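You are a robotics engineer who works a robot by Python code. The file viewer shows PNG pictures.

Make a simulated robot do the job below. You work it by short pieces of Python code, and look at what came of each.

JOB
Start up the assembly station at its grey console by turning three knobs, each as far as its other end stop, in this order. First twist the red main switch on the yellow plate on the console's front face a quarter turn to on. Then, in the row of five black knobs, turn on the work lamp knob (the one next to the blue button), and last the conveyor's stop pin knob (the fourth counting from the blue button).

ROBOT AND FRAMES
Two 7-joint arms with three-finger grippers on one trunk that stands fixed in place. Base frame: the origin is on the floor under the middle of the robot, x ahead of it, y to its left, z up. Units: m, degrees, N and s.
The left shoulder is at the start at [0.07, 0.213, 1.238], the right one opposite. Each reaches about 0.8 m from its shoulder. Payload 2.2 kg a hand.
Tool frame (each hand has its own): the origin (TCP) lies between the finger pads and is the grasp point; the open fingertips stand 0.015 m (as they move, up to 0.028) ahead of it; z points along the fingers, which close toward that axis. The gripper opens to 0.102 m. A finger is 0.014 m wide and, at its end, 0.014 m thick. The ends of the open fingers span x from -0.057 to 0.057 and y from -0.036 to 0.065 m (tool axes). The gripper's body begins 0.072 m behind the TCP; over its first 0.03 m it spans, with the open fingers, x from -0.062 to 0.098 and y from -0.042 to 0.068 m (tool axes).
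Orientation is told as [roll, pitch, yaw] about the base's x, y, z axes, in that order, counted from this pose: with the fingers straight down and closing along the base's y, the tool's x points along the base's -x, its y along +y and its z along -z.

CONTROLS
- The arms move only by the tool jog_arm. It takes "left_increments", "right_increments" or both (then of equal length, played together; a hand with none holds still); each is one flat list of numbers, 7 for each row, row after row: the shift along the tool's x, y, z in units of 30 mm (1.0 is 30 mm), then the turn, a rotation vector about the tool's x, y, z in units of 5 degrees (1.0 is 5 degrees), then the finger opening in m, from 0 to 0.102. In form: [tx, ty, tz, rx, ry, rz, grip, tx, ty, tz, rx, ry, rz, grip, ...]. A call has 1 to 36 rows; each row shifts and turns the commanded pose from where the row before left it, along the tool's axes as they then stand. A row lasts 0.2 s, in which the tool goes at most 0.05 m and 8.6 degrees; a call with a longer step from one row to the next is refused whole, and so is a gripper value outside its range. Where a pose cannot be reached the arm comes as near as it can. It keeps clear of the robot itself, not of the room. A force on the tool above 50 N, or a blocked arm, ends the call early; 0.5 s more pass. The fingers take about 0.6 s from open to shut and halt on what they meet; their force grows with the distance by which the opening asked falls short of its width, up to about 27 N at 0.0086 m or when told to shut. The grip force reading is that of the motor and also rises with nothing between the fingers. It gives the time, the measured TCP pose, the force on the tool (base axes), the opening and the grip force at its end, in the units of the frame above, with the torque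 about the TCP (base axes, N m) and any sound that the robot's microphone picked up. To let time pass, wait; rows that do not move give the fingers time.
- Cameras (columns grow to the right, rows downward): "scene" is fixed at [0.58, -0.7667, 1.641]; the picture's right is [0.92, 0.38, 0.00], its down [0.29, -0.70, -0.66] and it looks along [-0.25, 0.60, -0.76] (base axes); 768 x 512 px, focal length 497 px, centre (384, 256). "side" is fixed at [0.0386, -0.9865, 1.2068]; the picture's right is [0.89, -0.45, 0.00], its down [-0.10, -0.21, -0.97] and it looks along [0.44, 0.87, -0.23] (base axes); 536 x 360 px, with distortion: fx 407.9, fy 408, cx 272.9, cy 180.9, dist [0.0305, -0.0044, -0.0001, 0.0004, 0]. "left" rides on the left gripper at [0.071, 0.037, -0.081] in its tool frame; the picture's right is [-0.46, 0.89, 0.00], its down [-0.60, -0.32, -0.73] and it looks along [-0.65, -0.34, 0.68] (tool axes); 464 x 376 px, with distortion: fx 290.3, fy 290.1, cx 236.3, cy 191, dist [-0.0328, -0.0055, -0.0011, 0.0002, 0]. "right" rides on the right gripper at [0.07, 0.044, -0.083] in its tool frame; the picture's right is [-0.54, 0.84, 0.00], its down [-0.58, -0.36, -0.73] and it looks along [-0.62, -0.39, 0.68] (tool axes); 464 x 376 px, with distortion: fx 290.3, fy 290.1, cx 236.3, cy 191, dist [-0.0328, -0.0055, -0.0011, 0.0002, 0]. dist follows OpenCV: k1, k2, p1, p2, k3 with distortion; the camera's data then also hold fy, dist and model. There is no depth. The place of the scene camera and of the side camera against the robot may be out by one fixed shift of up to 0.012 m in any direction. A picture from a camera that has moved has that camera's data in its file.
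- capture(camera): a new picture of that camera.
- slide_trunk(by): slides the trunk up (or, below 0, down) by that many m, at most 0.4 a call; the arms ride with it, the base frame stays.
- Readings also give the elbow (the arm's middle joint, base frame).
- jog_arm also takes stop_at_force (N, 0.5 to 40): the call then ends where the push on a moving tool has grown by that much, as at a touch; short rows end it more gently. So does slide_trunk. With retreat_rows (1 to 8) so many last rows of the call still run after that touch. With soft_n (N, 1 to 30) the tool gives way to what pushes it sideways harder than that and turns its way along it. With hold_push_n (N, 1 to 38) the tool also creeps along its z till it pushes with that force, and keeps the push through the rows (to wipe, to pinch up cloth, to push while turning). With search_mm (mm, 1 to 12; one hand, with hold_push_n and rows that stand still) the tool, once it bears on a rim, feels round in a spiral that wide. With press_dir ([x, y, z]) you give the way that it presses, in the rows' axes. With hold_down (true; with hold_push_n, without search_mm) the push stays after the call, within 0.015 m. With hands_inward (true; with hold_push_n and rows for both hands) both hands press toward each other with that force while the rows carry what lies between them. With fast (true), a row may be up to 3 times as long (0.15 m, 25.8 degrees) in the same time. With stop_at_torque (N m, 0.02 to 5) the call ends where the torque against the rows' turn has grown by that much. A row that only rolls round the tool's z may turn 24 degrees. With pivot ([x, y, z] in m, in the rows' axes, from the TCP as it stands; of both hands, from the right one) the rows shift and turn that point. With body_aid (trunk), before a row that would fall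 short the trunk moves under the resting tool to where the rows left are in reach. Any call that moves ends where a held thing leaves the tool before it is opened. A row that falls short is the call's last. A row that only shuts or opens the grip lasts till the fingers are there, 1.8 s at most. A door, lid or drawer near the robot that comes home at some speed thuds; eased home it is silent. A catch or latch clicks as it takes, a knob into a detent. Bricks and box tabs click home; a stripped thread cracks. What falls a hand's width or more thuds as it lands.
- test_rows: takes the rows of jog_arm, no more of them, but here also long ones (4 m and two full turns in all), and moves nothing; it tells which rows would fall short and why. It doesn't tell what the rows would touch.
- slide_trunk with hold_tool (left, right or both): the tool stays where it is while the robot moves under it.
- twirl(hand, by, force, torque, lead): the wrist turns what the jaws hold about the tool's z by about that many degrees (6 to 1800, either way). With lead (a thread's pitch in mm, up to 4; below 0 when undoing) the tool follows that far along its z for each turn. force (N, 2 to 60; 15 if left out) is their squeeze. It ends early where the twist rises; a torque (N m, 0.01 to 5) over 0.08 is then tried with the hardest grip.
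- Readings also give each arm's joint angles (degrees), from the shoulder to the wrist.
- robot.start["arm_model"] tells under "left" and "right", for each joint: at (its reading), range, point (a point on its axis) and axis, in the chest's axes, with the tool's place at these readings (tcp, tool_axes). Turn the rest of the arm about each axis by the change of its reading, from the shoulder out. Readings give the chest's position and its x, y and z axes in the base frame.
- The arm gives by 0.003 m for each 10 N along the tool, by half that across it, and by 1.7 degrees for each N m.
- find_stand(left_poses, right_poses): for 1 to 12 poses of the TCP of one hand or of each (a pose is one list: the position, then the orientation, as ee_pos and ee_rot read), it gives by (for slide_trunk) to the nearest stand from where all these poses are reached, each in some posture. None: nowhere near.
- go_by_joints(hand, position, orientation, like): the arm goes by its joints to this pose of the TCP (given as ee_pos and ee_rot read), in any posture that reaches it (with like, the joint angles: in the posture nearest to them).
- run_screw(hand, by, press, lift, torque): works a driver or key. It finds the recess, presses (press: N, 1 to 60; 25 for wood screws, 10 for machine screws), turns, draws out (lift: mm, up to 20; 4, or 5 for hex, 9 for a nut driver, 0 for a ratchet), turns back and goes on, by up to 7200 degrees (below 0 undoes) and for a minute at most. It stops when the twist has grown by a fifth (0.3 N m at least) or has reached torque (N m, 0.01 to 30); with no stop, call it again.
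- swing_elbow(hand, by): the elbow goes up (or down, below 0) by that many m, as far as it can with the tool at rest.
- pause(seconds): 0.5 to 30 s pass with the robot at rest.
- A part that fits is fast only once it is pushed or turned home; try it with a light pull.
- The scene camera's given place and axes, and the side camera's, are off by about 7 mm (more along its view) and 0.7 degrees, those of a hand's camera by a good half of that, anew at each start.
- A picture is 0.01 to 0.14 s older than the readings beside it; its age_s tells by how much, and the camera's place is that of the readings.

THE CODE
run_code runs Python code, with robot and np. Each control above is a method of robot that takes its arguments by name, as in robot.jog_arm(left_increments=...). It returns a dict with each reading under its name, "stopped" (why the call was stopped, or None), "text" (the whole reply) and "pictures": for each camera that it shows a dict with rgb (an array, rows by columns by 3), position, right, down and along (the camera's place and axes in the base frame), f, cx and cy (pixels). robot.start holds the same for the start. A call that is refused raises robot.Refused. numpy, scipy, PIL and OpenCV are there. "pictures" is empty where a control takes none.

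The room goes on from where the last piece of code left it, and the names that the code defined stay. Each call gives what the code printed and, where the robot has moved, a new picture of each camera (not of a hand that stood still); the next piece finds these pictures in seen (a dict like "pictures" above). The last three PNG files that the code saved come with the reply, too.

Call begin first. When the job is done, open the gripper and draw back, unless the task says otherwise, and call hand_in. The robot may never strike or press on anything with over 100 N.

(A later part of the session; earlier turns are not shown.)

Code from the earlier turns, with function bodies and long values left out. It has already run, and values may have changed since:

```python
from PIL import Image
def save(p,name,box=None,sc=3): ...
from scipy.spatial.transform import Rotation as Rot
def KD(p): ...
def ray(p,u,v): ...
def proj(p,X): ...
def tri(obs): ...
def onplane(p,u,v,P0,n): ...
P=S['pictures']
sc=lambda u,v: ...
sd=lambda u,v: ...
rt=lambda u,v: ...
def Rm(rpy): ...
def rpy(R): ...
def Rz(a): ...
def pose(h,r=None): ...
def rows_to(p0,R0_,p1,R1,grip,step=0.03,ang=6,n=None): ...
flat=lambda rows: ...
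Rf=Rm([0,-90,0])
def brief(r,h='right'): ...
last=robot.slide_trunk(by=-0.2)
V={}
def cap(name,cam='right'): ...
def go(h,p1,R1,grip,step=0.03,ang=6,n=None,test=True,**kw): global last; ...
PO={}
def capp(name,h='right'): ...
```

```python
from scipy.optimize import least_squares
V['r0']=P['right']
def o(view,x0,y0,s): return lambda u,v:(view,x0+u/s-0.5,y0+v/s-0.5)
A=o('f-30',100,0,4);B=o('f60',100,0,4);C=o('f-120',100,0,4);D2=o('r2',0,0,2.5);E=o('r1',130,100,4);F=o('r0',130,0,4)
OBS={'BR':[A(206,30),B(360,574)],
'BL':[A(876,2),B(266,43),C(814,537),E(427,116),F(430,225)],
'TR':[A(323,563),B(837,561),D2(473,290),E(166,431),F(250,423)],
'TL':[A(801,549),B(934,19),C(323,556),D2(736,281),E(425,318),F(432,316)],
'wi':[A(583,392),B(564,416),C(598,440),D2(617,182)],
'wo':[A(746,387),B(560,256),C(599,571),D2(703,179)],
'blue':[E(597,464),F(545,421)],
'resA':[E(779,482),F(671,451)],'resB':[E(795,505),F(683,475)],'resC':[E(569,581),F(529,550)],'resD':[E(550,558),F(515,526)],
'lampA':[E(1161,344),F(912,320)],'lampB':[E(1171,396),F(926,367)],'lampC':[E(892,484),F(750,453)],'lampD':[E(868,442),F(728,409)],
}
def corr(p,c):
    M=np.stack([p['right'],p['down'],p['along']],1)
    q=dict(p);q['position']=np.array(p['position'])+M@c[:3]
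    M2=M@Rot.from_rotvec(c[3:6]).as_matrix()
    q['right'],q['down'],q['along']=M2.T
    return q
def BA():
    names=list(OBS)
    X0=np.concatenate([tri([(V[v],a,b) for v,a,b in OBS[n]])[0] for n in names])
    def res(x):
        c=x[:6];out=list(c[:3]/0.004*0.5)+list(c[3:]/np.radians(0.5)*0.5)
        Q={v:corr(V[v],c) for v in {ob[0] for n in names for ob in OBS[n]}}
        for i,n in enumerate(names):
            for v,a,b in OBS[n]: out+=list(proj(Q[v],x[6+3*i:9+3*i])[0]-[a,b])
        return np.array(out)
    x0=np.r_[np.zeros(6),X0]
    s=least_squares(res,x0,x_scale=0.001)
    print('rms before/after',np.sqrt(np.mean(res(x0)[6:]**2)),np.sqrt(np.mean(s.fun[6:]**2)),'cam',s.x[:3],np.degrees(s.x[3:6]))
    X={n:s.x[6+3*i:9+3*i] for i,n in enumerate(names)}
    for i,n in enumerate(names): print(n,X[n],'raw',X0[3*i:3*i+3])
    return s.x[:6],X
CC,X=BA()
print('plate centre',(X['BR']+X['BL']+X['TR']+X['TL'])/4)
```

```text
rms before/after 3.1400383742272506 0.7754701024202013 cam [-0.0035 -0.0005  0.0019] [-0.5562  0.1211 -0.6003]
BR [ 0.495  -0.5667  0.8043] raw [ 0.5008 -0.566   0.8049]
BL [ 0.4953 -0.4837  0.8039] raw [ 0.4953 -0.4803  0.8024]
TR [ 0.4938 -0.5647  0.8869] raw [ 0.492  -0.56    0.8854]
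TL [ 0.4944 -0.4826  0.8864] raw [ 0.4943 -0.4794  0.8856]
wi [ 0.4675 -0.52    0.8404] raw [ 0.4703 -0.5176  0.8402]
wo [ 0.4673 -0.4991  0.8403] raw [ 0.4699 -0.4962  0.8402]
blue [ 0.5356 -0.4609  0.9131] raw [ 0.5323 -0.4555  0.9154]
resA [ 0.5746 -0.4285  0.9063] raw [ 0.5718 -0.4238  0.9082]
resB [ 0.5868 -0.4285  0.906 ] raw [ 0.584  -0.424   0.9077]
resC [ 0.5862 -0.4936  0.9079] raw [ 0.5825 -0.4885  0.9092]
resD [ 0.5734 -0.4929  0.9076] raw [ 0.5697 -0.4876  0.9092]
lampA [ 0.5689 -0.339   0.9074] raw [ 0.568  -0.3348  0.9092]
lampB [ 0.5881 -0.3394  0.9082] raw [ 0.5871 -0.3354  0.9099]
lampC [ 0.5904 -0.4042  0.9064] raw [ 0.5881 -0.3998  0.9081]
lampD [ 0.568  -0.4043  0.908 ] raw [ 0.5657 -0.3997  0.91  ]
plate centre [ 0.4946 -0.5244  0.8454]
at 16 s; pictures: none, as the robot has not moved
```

```python
def op(ob,P0,n): 
    v,a,b=ob; return onplane(corr(V[v],CC),a,b,P0,n)
def tr(obs): return tri([(corr(V[v],CC),a,b) for v,a,b in obs])
# disc rim in three views, for a range of depths
rim={'A':[A(393,290),A(420,203),A(480,158),A(550,143),A(620,160),A(675,200),A(704,270),A(455,422),A(500,447),A(550,456),A(605,445),A(655,414)],
'B':[B(409,360),B(425,285),B(480,218),B(650,218),B(700,275),B(720,350),B(700,420),B(640,480),B(480,472),B(430,425)],
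'C':[C(432,320),C(450,245),C(505,178),C(690,185),C(738,245),C(757,315),C(740,385),C(690,440),C(500,448),C(452,395)]}
for xd in (0.484,0.487,0.490):
    for k,l in rim.items():
        Q=np.array([op(ob,[xd,0,0],[1,0,0])[1:] for ob in l])
        s=np.linalg.lstsq(np.c_[2*Q,np.ones(len(Q))],(Q**2).sum(1),rcond=None)[0]
        print(xd,k,s[:2],np.sqrt(s[2]+s[0]**2+s[1]**2).round(4))
print('bar ends A',op(A(347,378),[0.470,0,0],[1,0,0]),op(A(769,362),[0.470,0,0],[1,0,0]))
print('bar sides B',op(B(525,300),[0.470,0,0],[1,0,0]),op(B(601,300),[0.470,0,0],[1,0,0]))
print('bar sides C',op(C(557,300),[0.470,0,0],[1,0,0]),op(C(636,300),[0.470,0,0],[1,0,0]))
print('bar root A',op(A(372,302),[0,0,0.835],[0,0,1]),op(A(742,288),[0,0,0.835],[0,0,1]),op(A(550,292),[0,0,0.835],[0,0,1]))
print('bar root B',op(B(560,166),[0,-0.496,0],[0,1,0]),'C',op(C(590,137),[0,-0.552,0],[0,1,0]))
```

```text
0.484 A [-0.5251  0.8379] 0.022
0.484 B [-0.521   0.8404] 0.022
0.484 C [-0.5273  0.84  ] 0.0222
0.487 A [-0.5252  0.8393] 0.0224
0.487 B [-0.5226  0.8404] 0.0224
0.487 C [-0.5258  0.8399] 0.0226
0.49 A [-0.5253  0.8408] 0.0229
0.49 B [-0.5242  0.8404] 0.0229
0.49 C [-0.5243  0.8399] 0.0231
bar ends A [ 0.47   -0.5514  0.8389] [ 0.47   -0.4968  0.8382]
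bar sides B [ 0.47   -0.5054  0.8357] [ 0.47   -0.5056  0.845 ]
bar sides C [ 0.47   -0.5384  0.8445] [ 0.47   -0.5381  0.8351]
bar root A [ 0.4832 -0.5491  0.835 ] [ 0.4842 -0.499   0.835 ] [ 0.4845 -0.5249  0.835 ]
bar root B [ 0.4869 -0.496   0.8402] C [ 0.4839 -0.552   0.8401]
at 16 s; pictures: none, as the robot has not moved
```

```python
AX=np.array([0.47,-0.5245,0.8403])
go('right',[0.42,AX[1],AX[2]-0.004],Rf@Rz(-30),0.1,ang=8)
last=robot.jog_arm(right_increments=[0,0,0,0,0,0,0.034]*2);brief(last)
save(capp('g1'),'a.png',(100,0,400,300),4)
save(cap('s1','side'),'b.png',(300,240,460,360),6)
save(cap('c1','scene'),'c.png',(260,380,440,512),6)
```

```text
stopped: None | t 18.6 | pos [0.4196, -0.5249, 0.8365] rot [-89.9, -59.8, 90.0] F [-0.6, -0.4, 0.2] T [0.05, -0.01, 0.0] open 0.0996 gf 0.0 q [131.1, 131.8, -142.5, 106.2, 10.3, 14.2, 17.9]
stopped: None | t 19.5 | pos [0.4197, -0.5241, 0.8372] rot [-89.9, -59.9, 89.9] F [-0.1, -0.5, 0.3] T [-0.02, 0.01, -0.02] open 0.0321 gf 0.1 q [130.9, 131.7, -142.3, 106.3, 10.4, 14.1, 18.0]
at 20 s; pictures: scene, right, side, a.png, b.png, c.png
```

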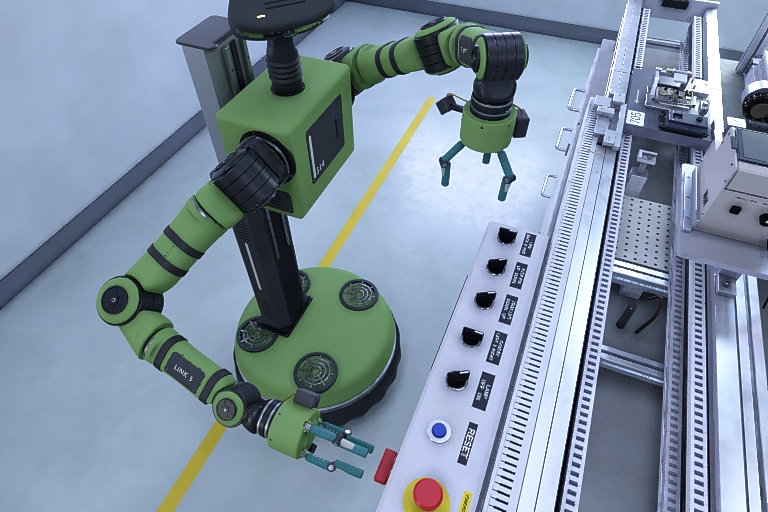

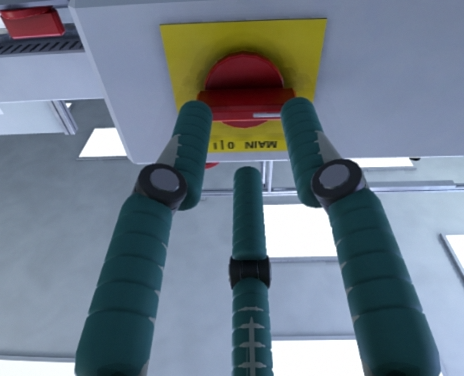

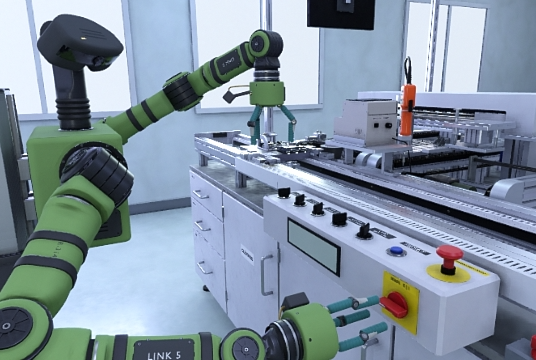

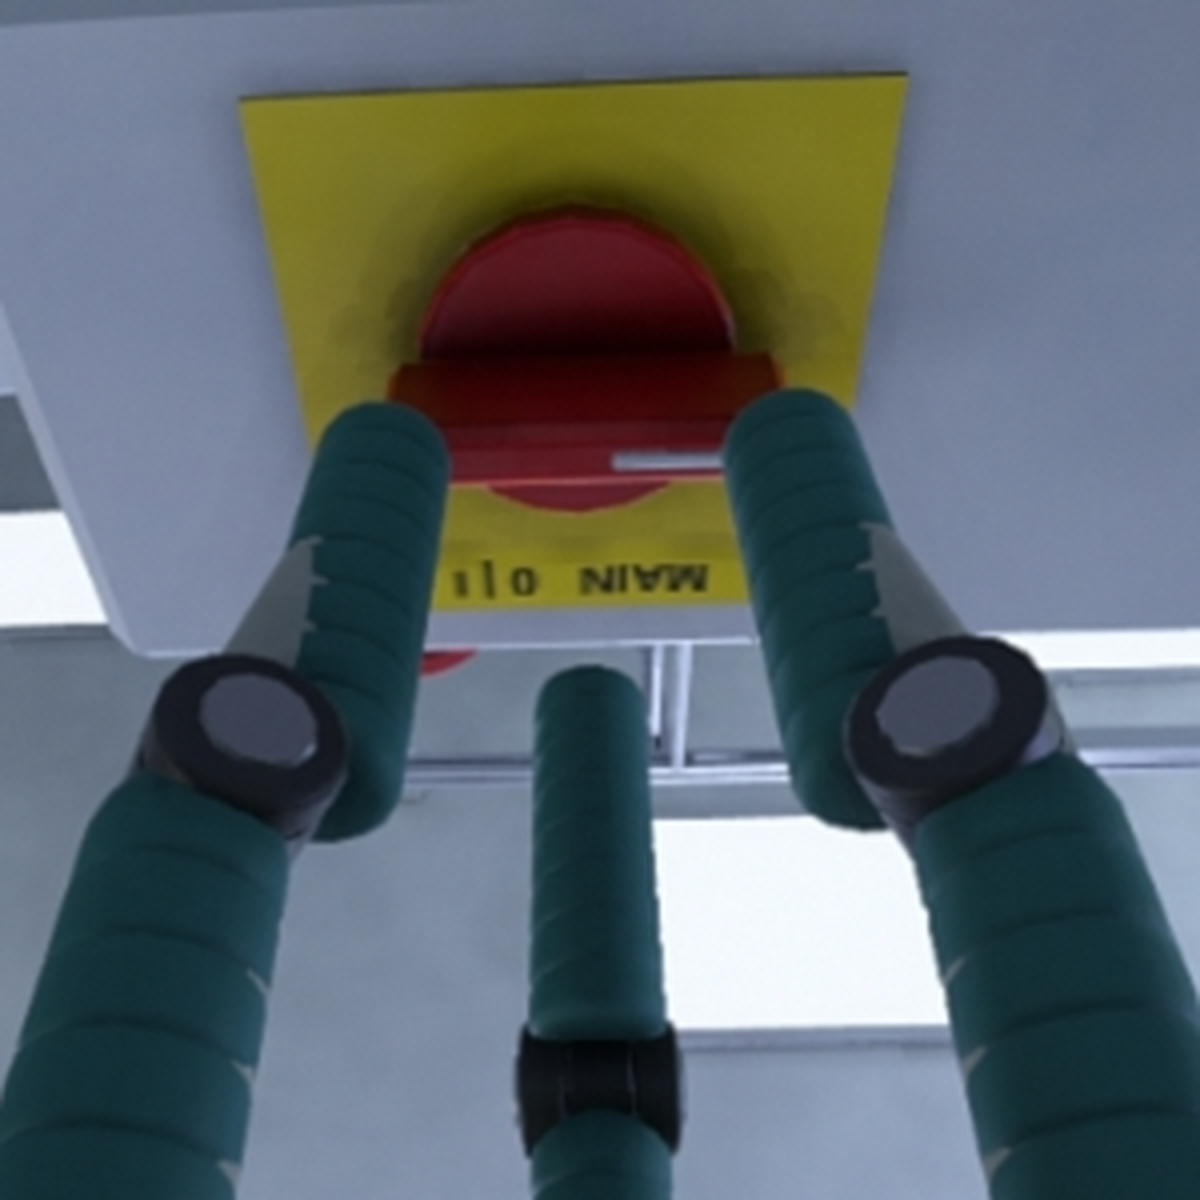

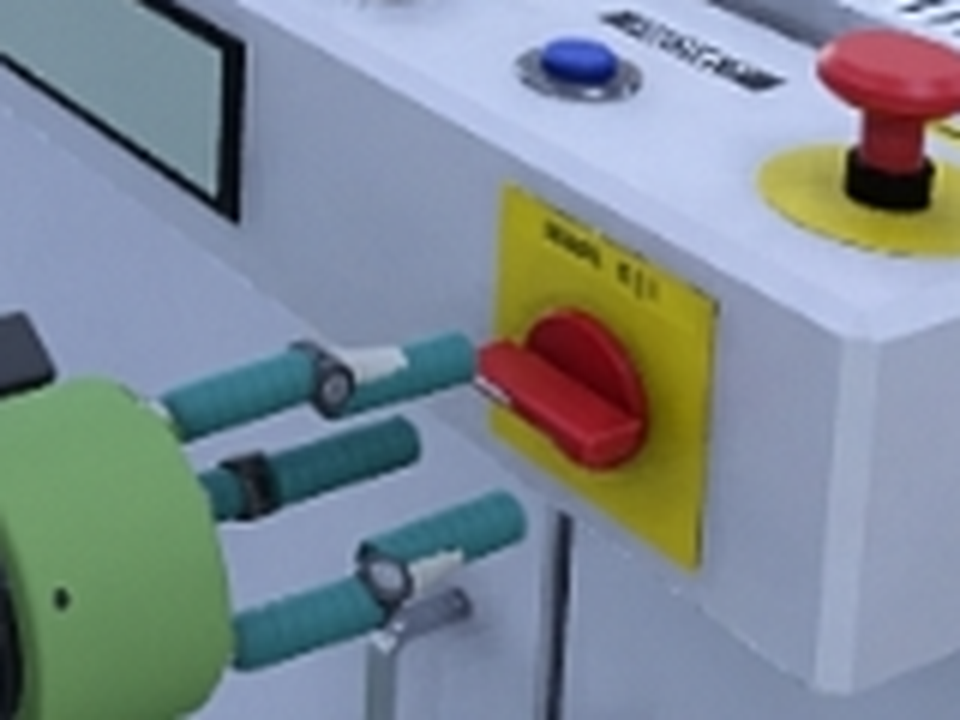

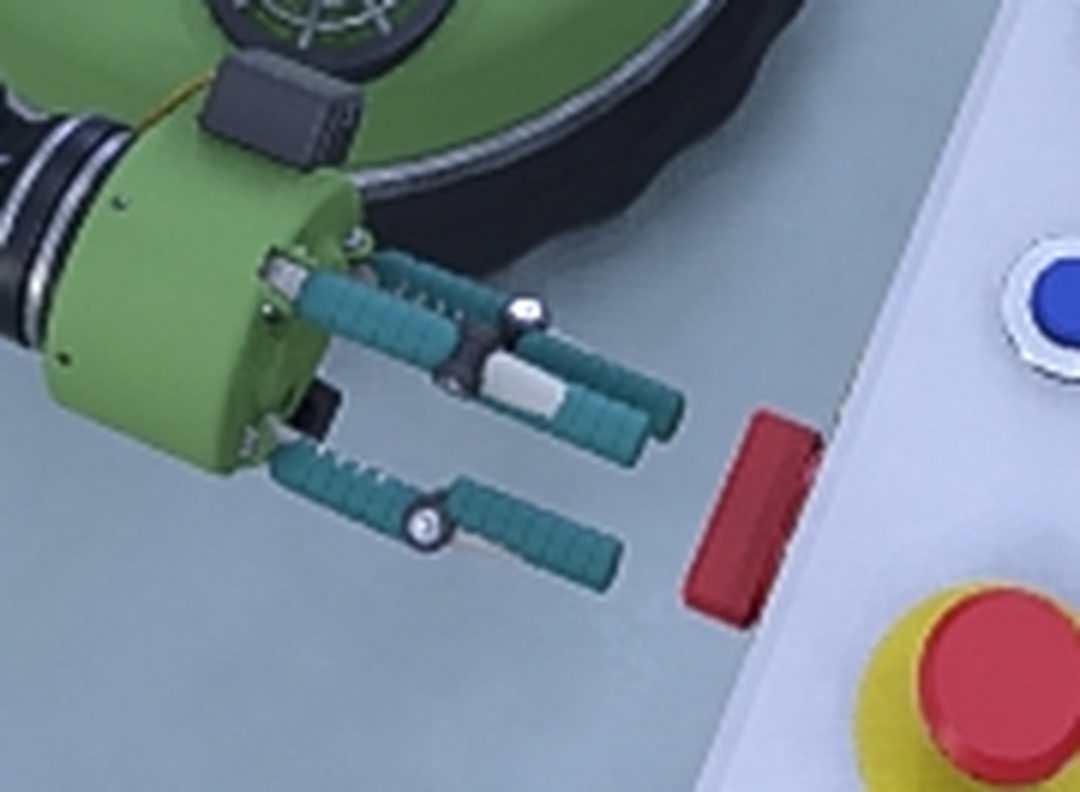

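```python
from PIL import ImageDraw
def overlay(name,curves,fn,box=(100,0,400,300),s=4):
    p=corr(V[name],CC)
    im=Image.fromarray(p['rgb']).crop(box);im=im.resize((im.width*s,im.height*s),Image.LANCZOS);d=ImageDraw.Draw(im)
    for c,col in curves:
        uv=(proj(p,np.array(c))+0.5-box[:2])*s
        d.line([tuple(x) for x in uv],fill=col,width=1)
    im.save(fn)
th=np.linspace(0,2*np.pi,40)
def fingers(p,R,op_,zt=0.028):
    out=[]
    for a in np.radians([90,210,330]):
        r=op_/2+0.007
        for z in (zt,zt-0.015):
            out.append(([p+R@np.array([r*np.cos(a)+0.007*np.cos(t),r*np.sin(a)+0.007*np.sin(t),z]) for t in th],'yellow'))
    return out
cv=fingers(*PO['g1'],0.0321)
cv.append(([[0.488,AX[1]+0.0225*np.cos(t),AX[2]+0.0225*np.sin(t)] for t in th],'cyan'))
cv.append(([[0.469,AX[1]+a*0.0275,AX[2]+b*0.005] for a,b in [(1,1),(1,-1),(-1,-1),(-1,1),(1,1)]],'cyan'))
overlay('g1',cv,'a.png')
```

```text
at 20 s; pictures: a.png
```

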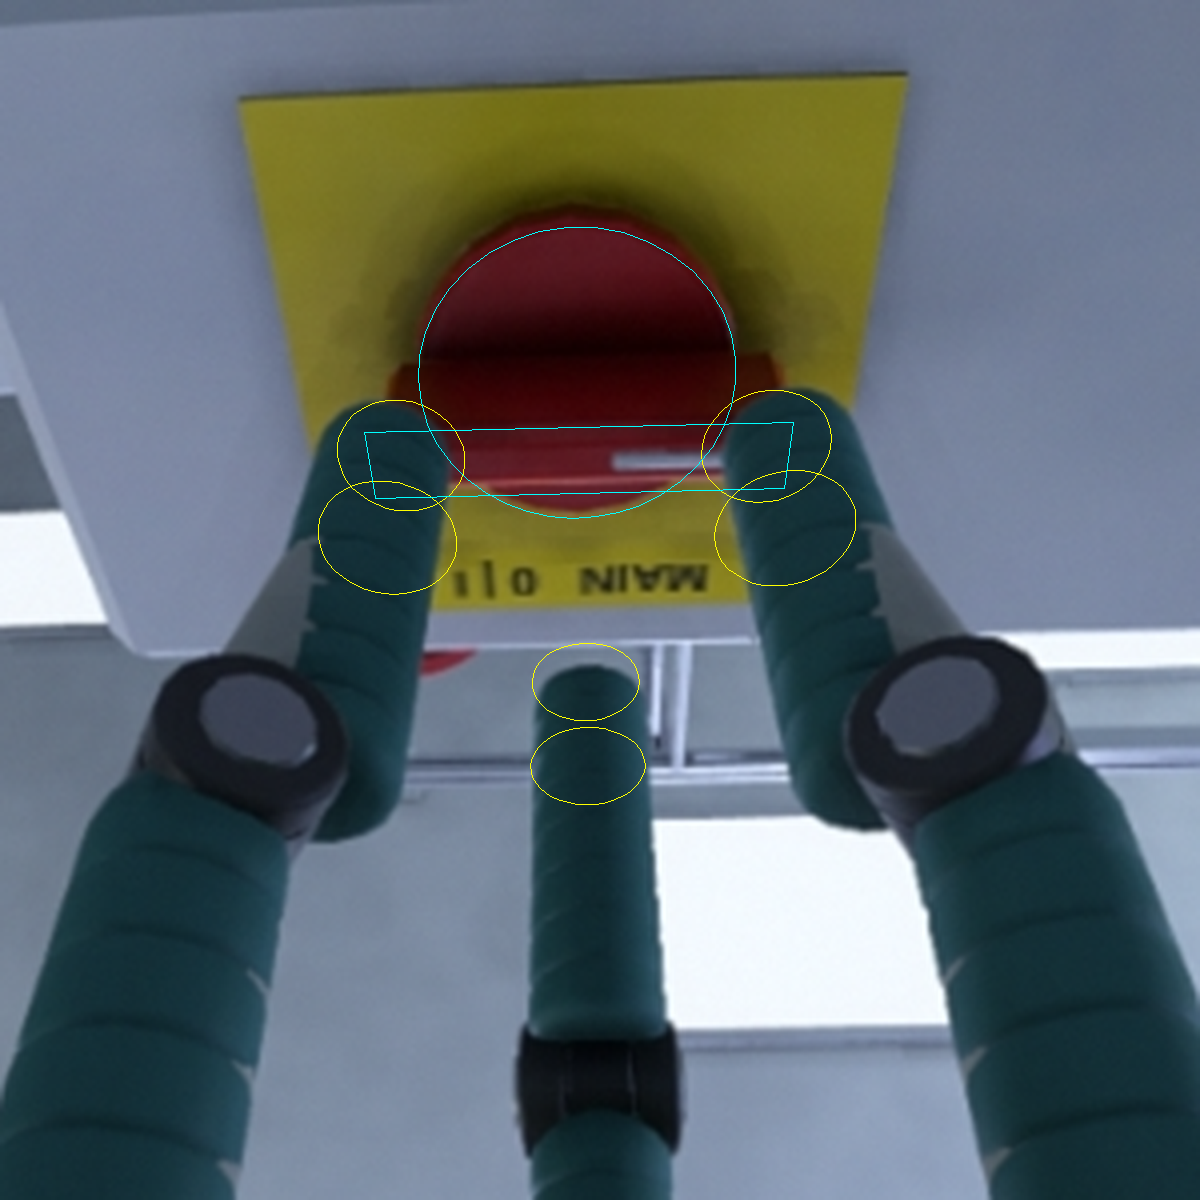

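```python
go('right',[0.455,AX[1],0.8360],Rf@Rz(-30),0.034,step=0.004,stop_at_force=3)
print(last['text'])
save(capp('g2'),'a.png',(100,0,400,300),4)
save(cap('s1','side'),'b.png',(300,240,460,360),6)
save(cap('c1','scene'),'c.png',(260,380,440,512),6)
```

```text
stopped: None | t 22.0 | pos [0.4542, -0.5256, 0.8372] rot [-89.9, -60.0, 90.1] F [1.1, -0.1, 0.4] T [0.01, -0.01, -0.02] open 0.0321 gf 0.1 q [144.1, 133.3, -146.7, 102.4, -24.4, 12.5, 48.7]
time_s: 22.0
left_ee_pos: [0.4697, -0.0807, 1.0779]
left_ee_rot: [0.0, 0.1, 0.1]
left_ft_force: [0.0, 0.5, -0.5]
left_ft_torque: [0.02, 0.0, -0.01]
left_opening: 0.1002
left_gripper_force: 0.2
left_joint angles: [119.5, -10.1, -83.5, 45.5, -68.9, 110.4, -118.8]
left_elbow: [0.3219, 0.1317, 1.1845]
right_ee_pos: [0.4542, -0.5256, 0.8372]
right_ee_rot: [-89.9, -60.0, 90.1]
right_ft_force: [1.1, -0.1, 0.4]
right_ft_torque: [0.01, -0.01, -0.02]
right_opening: 0.0321
right_gripper_force: 0.1
right_joint angles: [144.1, 133.3, -146.7, 102.4, -24.4, 12.5, 48.7]
right_elbow: [-0.0245, -0.4434, 0.8622]
right joints allow a turn about the tool's z of: [120.0, -250.0]
trunk travel left (down, up): [-0.575, 0.365]
chest position: [0.0011, 0.0003, 1.0369]
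chest axes: [[1.0, 0.0, 0.0], [0.0, 1.0, 0.0], [0.0, 0.0, 1.0]]
at 22 s; pictures: scene, right, side, a.png, b.png, c.png
```

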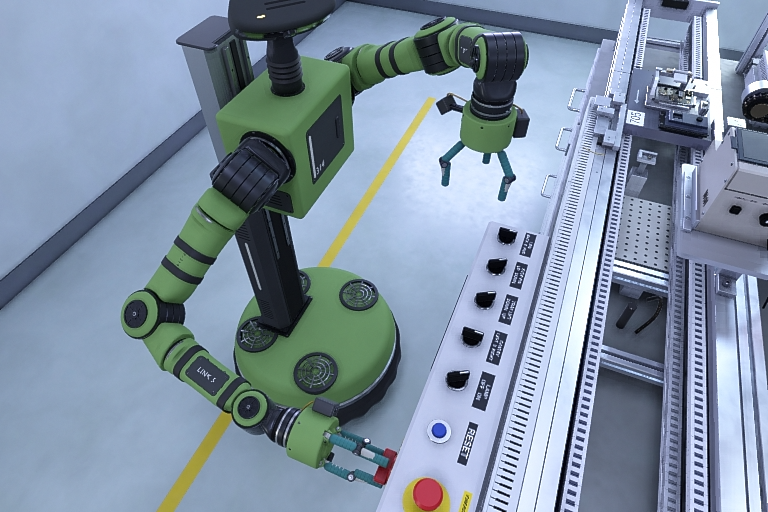

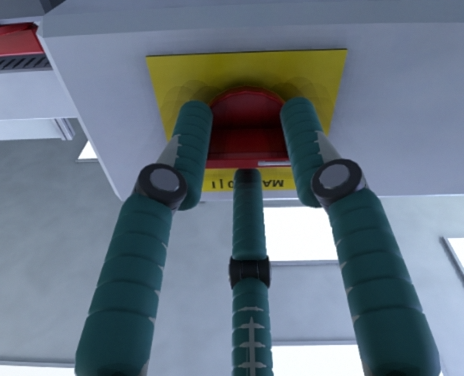

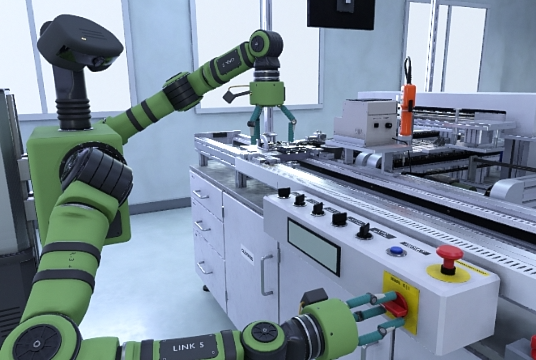

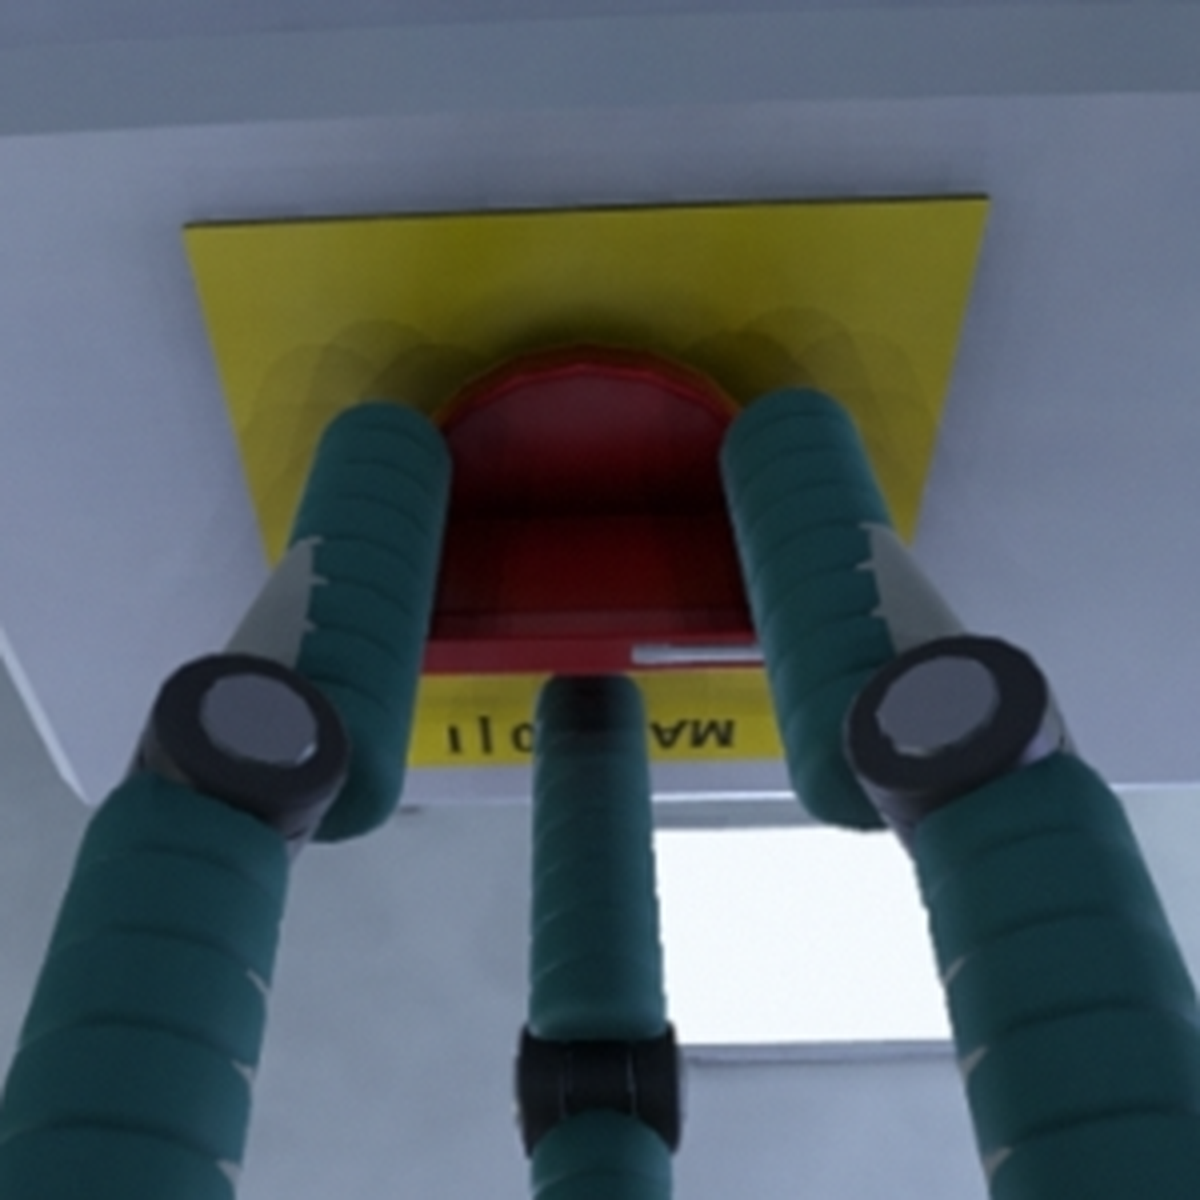

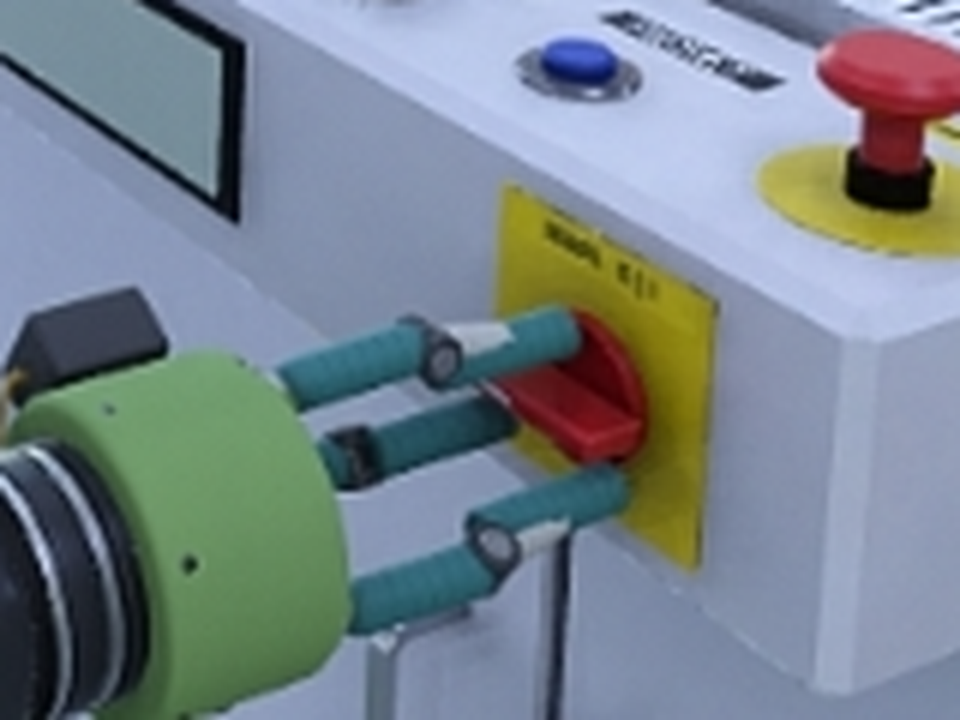

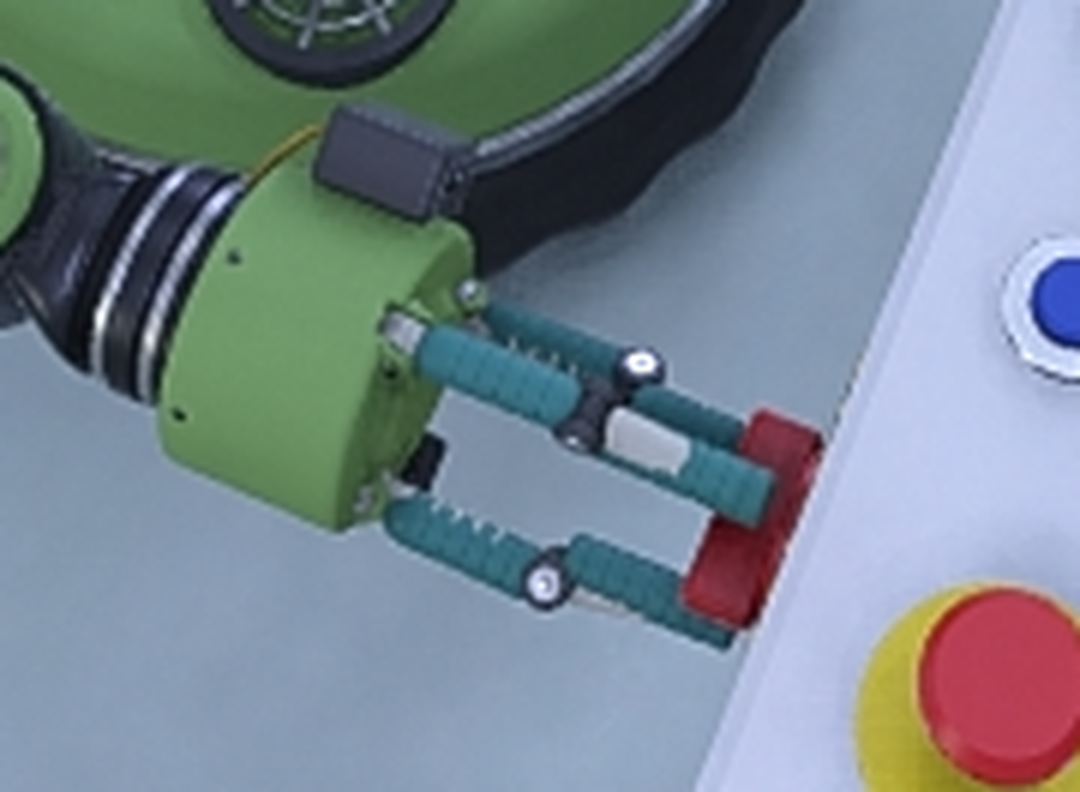

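```python
go('right',[0.4562,AX[1],0.8364],Rf@Rz(-30),0.034,step=0.002,stop_at_force=3)
for g in (0.022,0.014,0.006):
    last=robot.jog_arm(right_increments=[0,0,0,0,0,0,g]*3);brief(last)
    if np.linalg.norm(last['right_ft_force'])>10: break
save(capp('g3'),'a.png',(100,0,400,300),4)
```

```text
stopped: None | t 22.8 | pos [0.4573, -0.5237, 0.8354] rot [-90.7, -59.9, 90.7] F [0.7, -0.4, 0.6] T [0.01, 0.0, 0.02] open 0.0321 gf 0.0 q [146.4, 135.0, -146.9, 102.0, -32.1, 13.5, 54.8]
stopped: None | t 23.8 | pos [0.4573, -0.5237, 0.8353] rot [-90.8, -59.9, 90.7] F [-0.4, -0.8, 1.0] T [-0.01, 0.02, 0.02] open 0.0196 gf 0.0 q [146.5, 135.0, -146.9, 101.9, -32.1, 13.5, 54.7]
stopped: None | t 24.8 | pos [0.4566, -0.5235, 0.8355] rot [-91.0, -60.0, 90.9] F [1.0, -0.5, 2.2] T [0.01, -0.04, 0.0] open 0.0143 gf 7.4 q [146.6, 135.0, -146.9, 101.9, -32.1, 13.6, 54.7]
stopped: None | t 25.8 | pos [0.4566, -0.5235, 0.8355] rot [-91.0, -60.0, 90.9] F [-0.2, 0.8, 0.8] T [0.02, -0.04, 0.03] open 0.0143 gf 24.4 q [146.6, 135.0, -146.8, 102.0, -32.1, 13.5, 54.7]
at 26 s; pictures: scene, right, side, a.png
```

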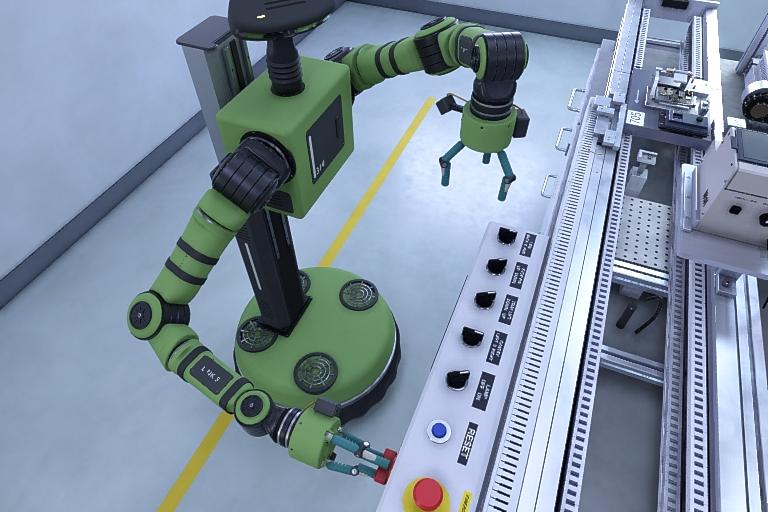

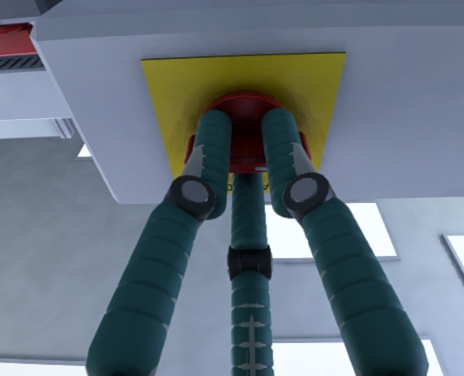

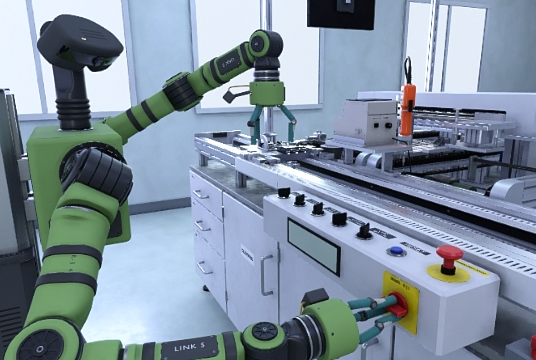

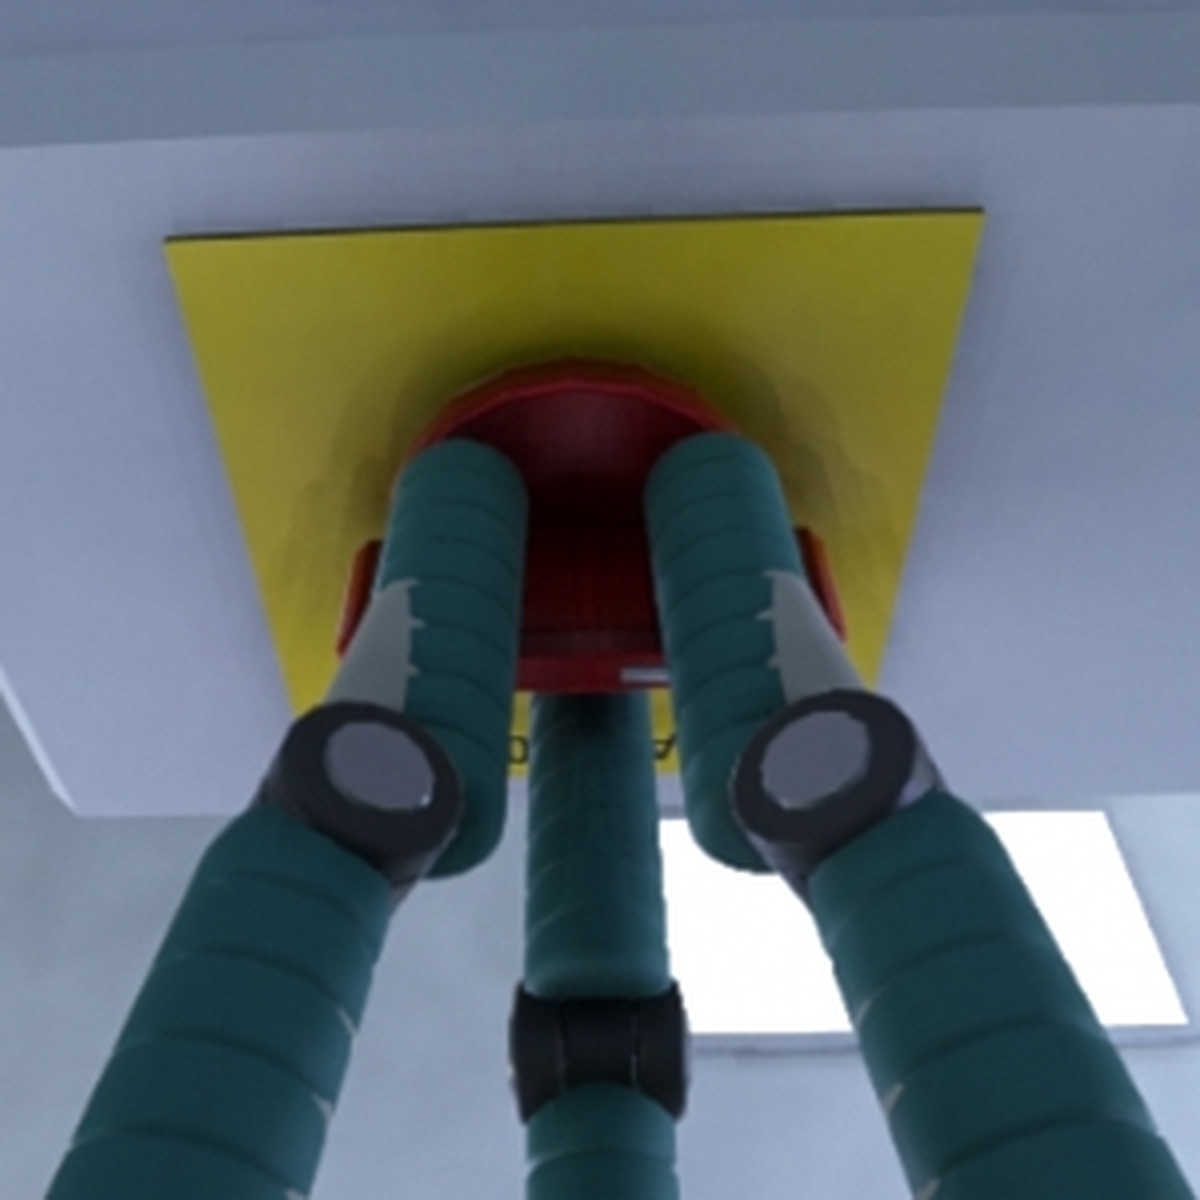

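```python
p,R=pose('right')
piv=R.T@np.array([0,-0.0007,0.0043]);piv[2]=0
print(piv)
def turn(h,deg,piv,g,per=3.0,tq=0.6,**kw):
    global last
    n=int(np.ceil(abs(deg)/per))
    last=robot.jog_arm(**{h+'_increments':flat([[0,0,0,0,0,deg/n/5,g]]*n)},pivot=[float(x) for x in piv],stop_at_torque=tq,**kw)
    brief(last,h)
    ex=[l for l in last['text'].split('\n') if not l.startswith(('left_','right_','chest','trunk','time'))]
    print('   ',ex)
def roll_f(): 
    M=Rf.T@pose('right')[1]; return np.degrees(np.arctan2(M[1,0],M[0,0]))
for i in range(3):
    turn('right',10,piv,0.0); print(roll_f())
    if last['stopped'] or np.linalg.norm(last['right_ft_force'])>12: break
save(capp('g4'),'a.png',(100,0,400,300),4)
save(cap('s1','side'),'b.png',(300,240,460,360),6)
```

```text
[-0.0034 -0.0028  0.    ]
stopped: None | t 27.0 | pos [0.4567, -0.524, 0.8355] rot [-91.1, -69.6, 91.0] F [-0.4, -0.7, 2.5] T [-0.05, -0.11, 0.05] open 0.0139 gf 24.3 q [146.2, 134.7, -147.0, 102.2, -30.9, 13.0, 63.4]
    ["right joints allow a turn about the tool's z of: [100.0, -260.0]"]
-20.39714893438066
stopped: None | t 28.4 | pos [0.4572, -0.5228, 0.8366] rot [-92.3, -79.8, 92.2] F [1.9, -1.7, 4.0] T [-0.04, -0.14, 0.04] open 0.0139 gf 24.2 q [146.7, 135.4, -146.8, 102.4, -34.2, 13.2, 76.4]
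    ["right joints allow a turn about the tool's z of: [90.0, -270.0]"]
-10.192639421103927
stopped: None | t 29.6 | pos [0.4572, -0.5223, 0.837] rot [-162.7, -89.7, 162.6] F [1.3, -2.2, 3.8] T [-0.01, -0.05, 0.02] open 0.0139 gf 24.8 q [146.4, 135.1, -146.9, 102.7, -32.8, 12.7, 85.3]
    ["right joints allow a turn about the tool's z of: [80.0, -280.0]"]
-0.08971298420694801
at 30 s; pictures: scene, right, side, a.png, b.png
```

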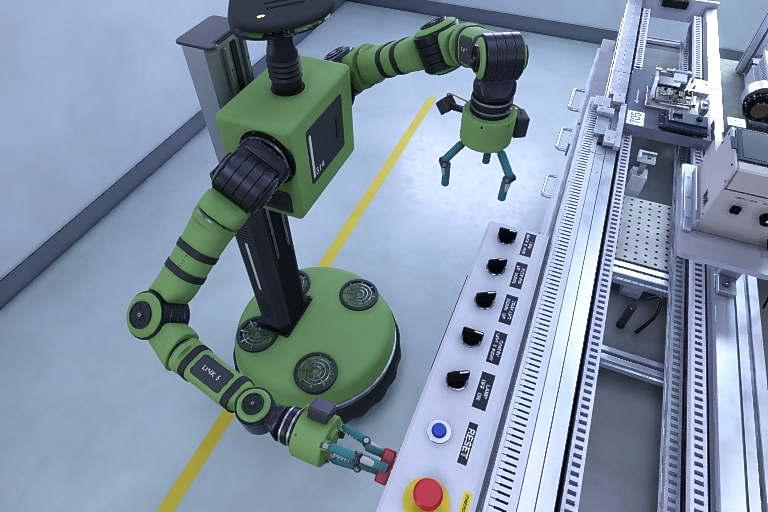

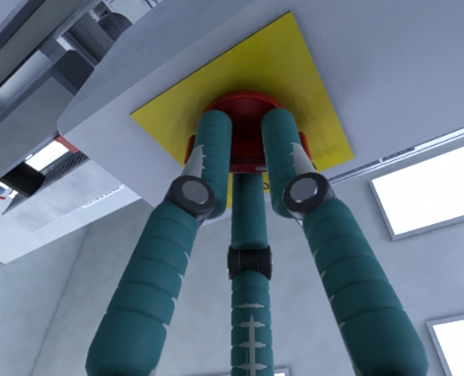

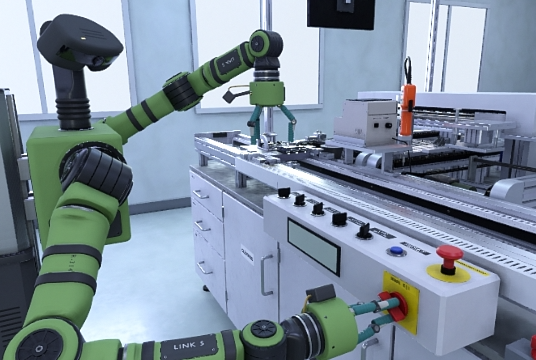

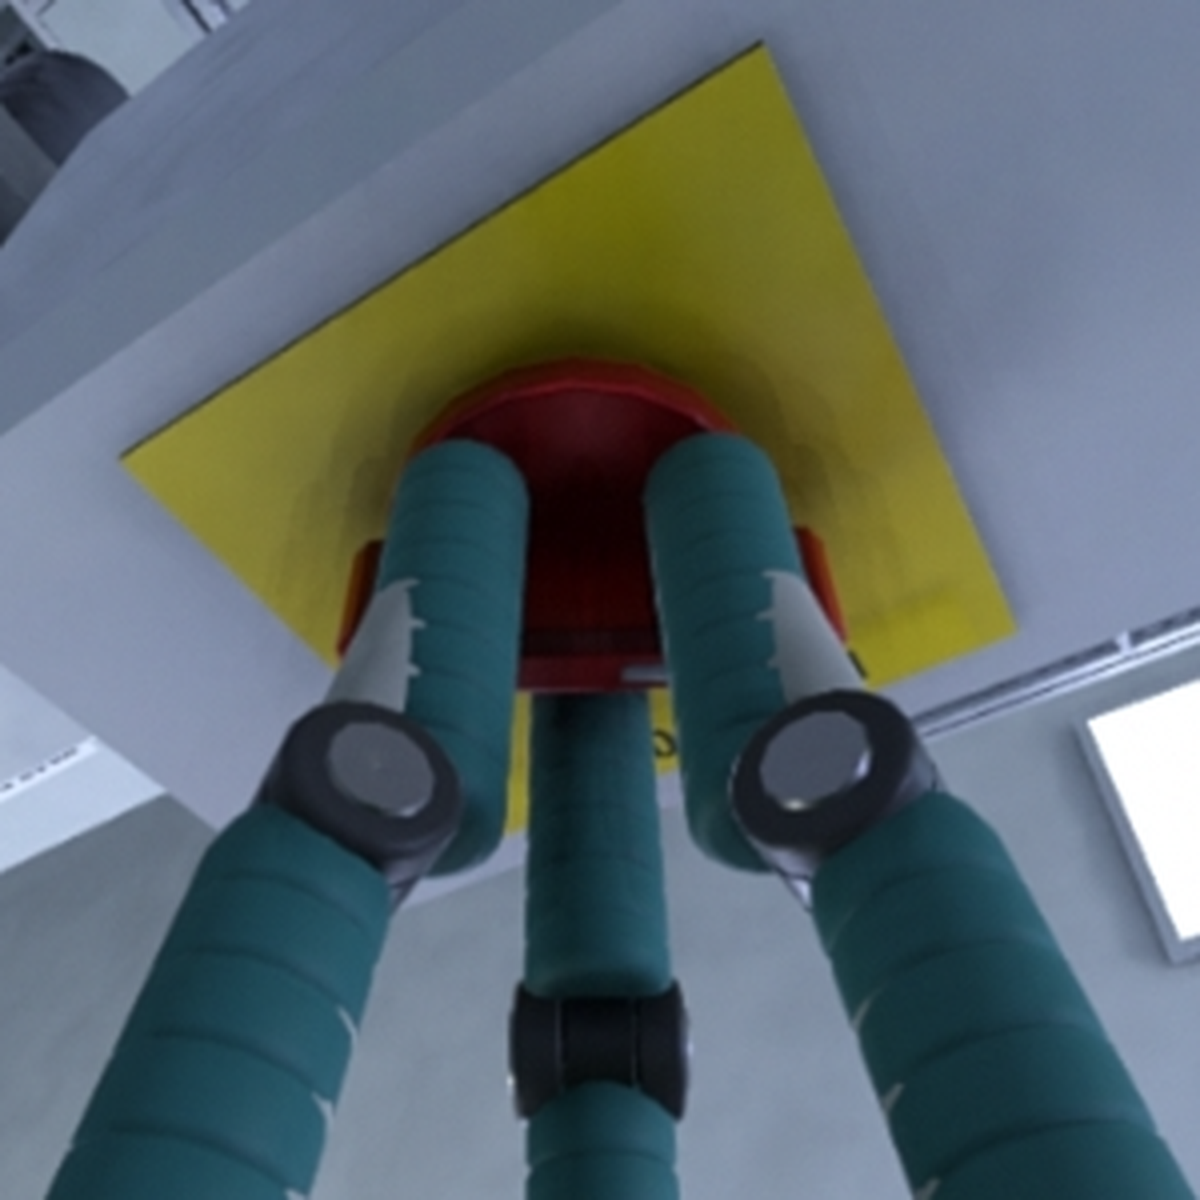

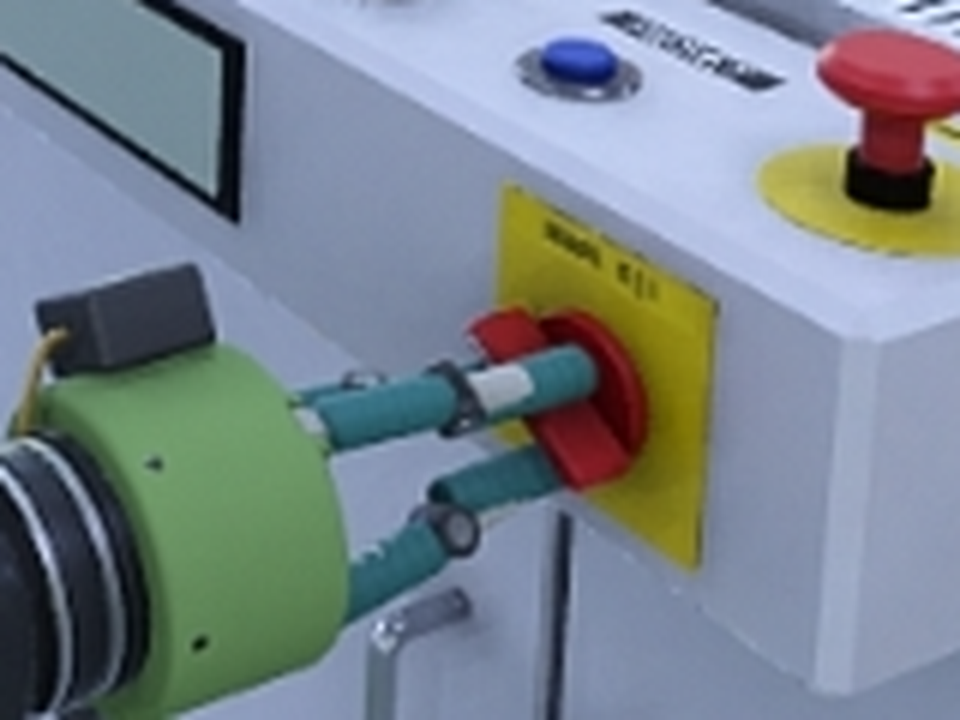

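```python
ok=True
for d in (17,17,16):
    turn('right',d,piv,0.0,tq=0.4); print(roll_f())
    if last['stopped'] or np.linalg.norm(last['right_ft_force'])>12: ok=False;break
if ok:
    for i in range(6):
        turn('right',3,piv,0.0,per=1.0,tq=0.25); print(roll_f())
        if last['stopped'] or last['right_ft_torque'][0]<-0.2 or np.linalg.norm(last['right_ft_force'])>12: break
save(capp('g5'),'a.png',(100,0,400,300),4)
save(cap('s1','side'),'b.png',(300,240,460,360),6)
```

```text
stopped: None | t 31.4 | pos [0.4577, -0.5211, 0.838] rot [91.1, -73.3, -91.4] F [1.4, -2.0, 3.4] T [-0.05, -0.14, 0.04] open 0.0139 gf 24.4 q [146.3, 135.2, -146.5, 103.2, -35.4, 12.5, 104.8]
    ["right joints allow a turn about the tool's z of: [70.0, -300.0]"]
16.695292344516766
stopped: None | t 33.1 | pos [0.4579, -0.5208, 0.8399] rot [90.7, -56.3, -90.7] F [0.5, -1.6, 3.3] T [-0.05, 0.04, -0.01] open 0.0139 gf 24.0 q [145.5, 134.3, -147.1, 103.1, -29.1, 12.0, 116.1]
    ["right joints allow a turn about the tool's z of: [50.0, -320.0]"]
33.69802612960042
stopped: None | t 34.9 | pos [0.4574, -0.5211, 0.84] rot [90.4, -40.4, -90.5] F [2.6, -2.7, 2.7] T [-0.01, -0.03, 0.05] open 0.0139 gf 24.5 q [145.1, 134.0, -146.8, 103.4, -28.9, 11.6, 132.3]
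    ["right joints allow a turn about the tool's z of: [40.0, -340.0]"]
49.598923184430596
stopped: None | t 35.8 | pos [0.4574, -0.5212, 0.8402] rot [90.4, -37.2, -90.5] F [1.6, -1.3, 3.5] T [-0.03, -0.11, -0.19] open 0.0139 gf 24.3 q [145.5, 134.4, -146.6, 103.4, -31.9, 12.0, 138.1]
    ["right joints allow a turn about the tool's z of: [40.0, -340.0]"]
52.79894933390901
stopped: None | t 36.8 | pos [0.4575, -0.5212, 0.8404] rot [90.6, -34.2, -90.5] F [2.1, -2.9, 3.3] T [0.01, 0.12, 0.0] open 0.0139 gf 24.6 q [145.2, 134.2, -146.7, 103.5, -30.4, 11.7, 139.8]
    ["right joints allow a turn about the tool's z of: [30.0, -340.0]"]
55.79898575120681
stopped: None | t 37.8 | pos [0.4569, -0.5214, 0.8408] rot [90.4, -31.4, -90.5] F [2.2, -2.4, 2.5] T [0.01, -0.16, 0.03] open 0.0139 gf 24.5 q [145.0, 133.9, -146.7, 103.5, -28.8, 11.6, 141.2]
    ["right joints allow a turn about the tool's z of: [30.0, -350.0]", 'heard: click']
58.599029776483846
stopped: stopped in row 3 (right hand): the torque grew by the amount asked; the commanded pose is now the measured one | t 38.9 | pos [0.457, -0.5213, 0.8409] rot [90.5, -29.8, -90.5] F [-0.2, -0.3, 1.4] T [-0.09, -0.08, -0.04] open 0.0139 gf 23.5 q [144.9, 133.8, -146.8, 103.5, -27.7, 11.4, 141.8]
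    ["right joints allow a turn about the tool's z of: [30.0, -350.0]", 'stopped in row 3 (right hand): the torque grew by the amount asked; the commanded pose is now the measured one']
60.199059122532844
at 39 s; pictures: scene, right, side, a.png, b.png
```

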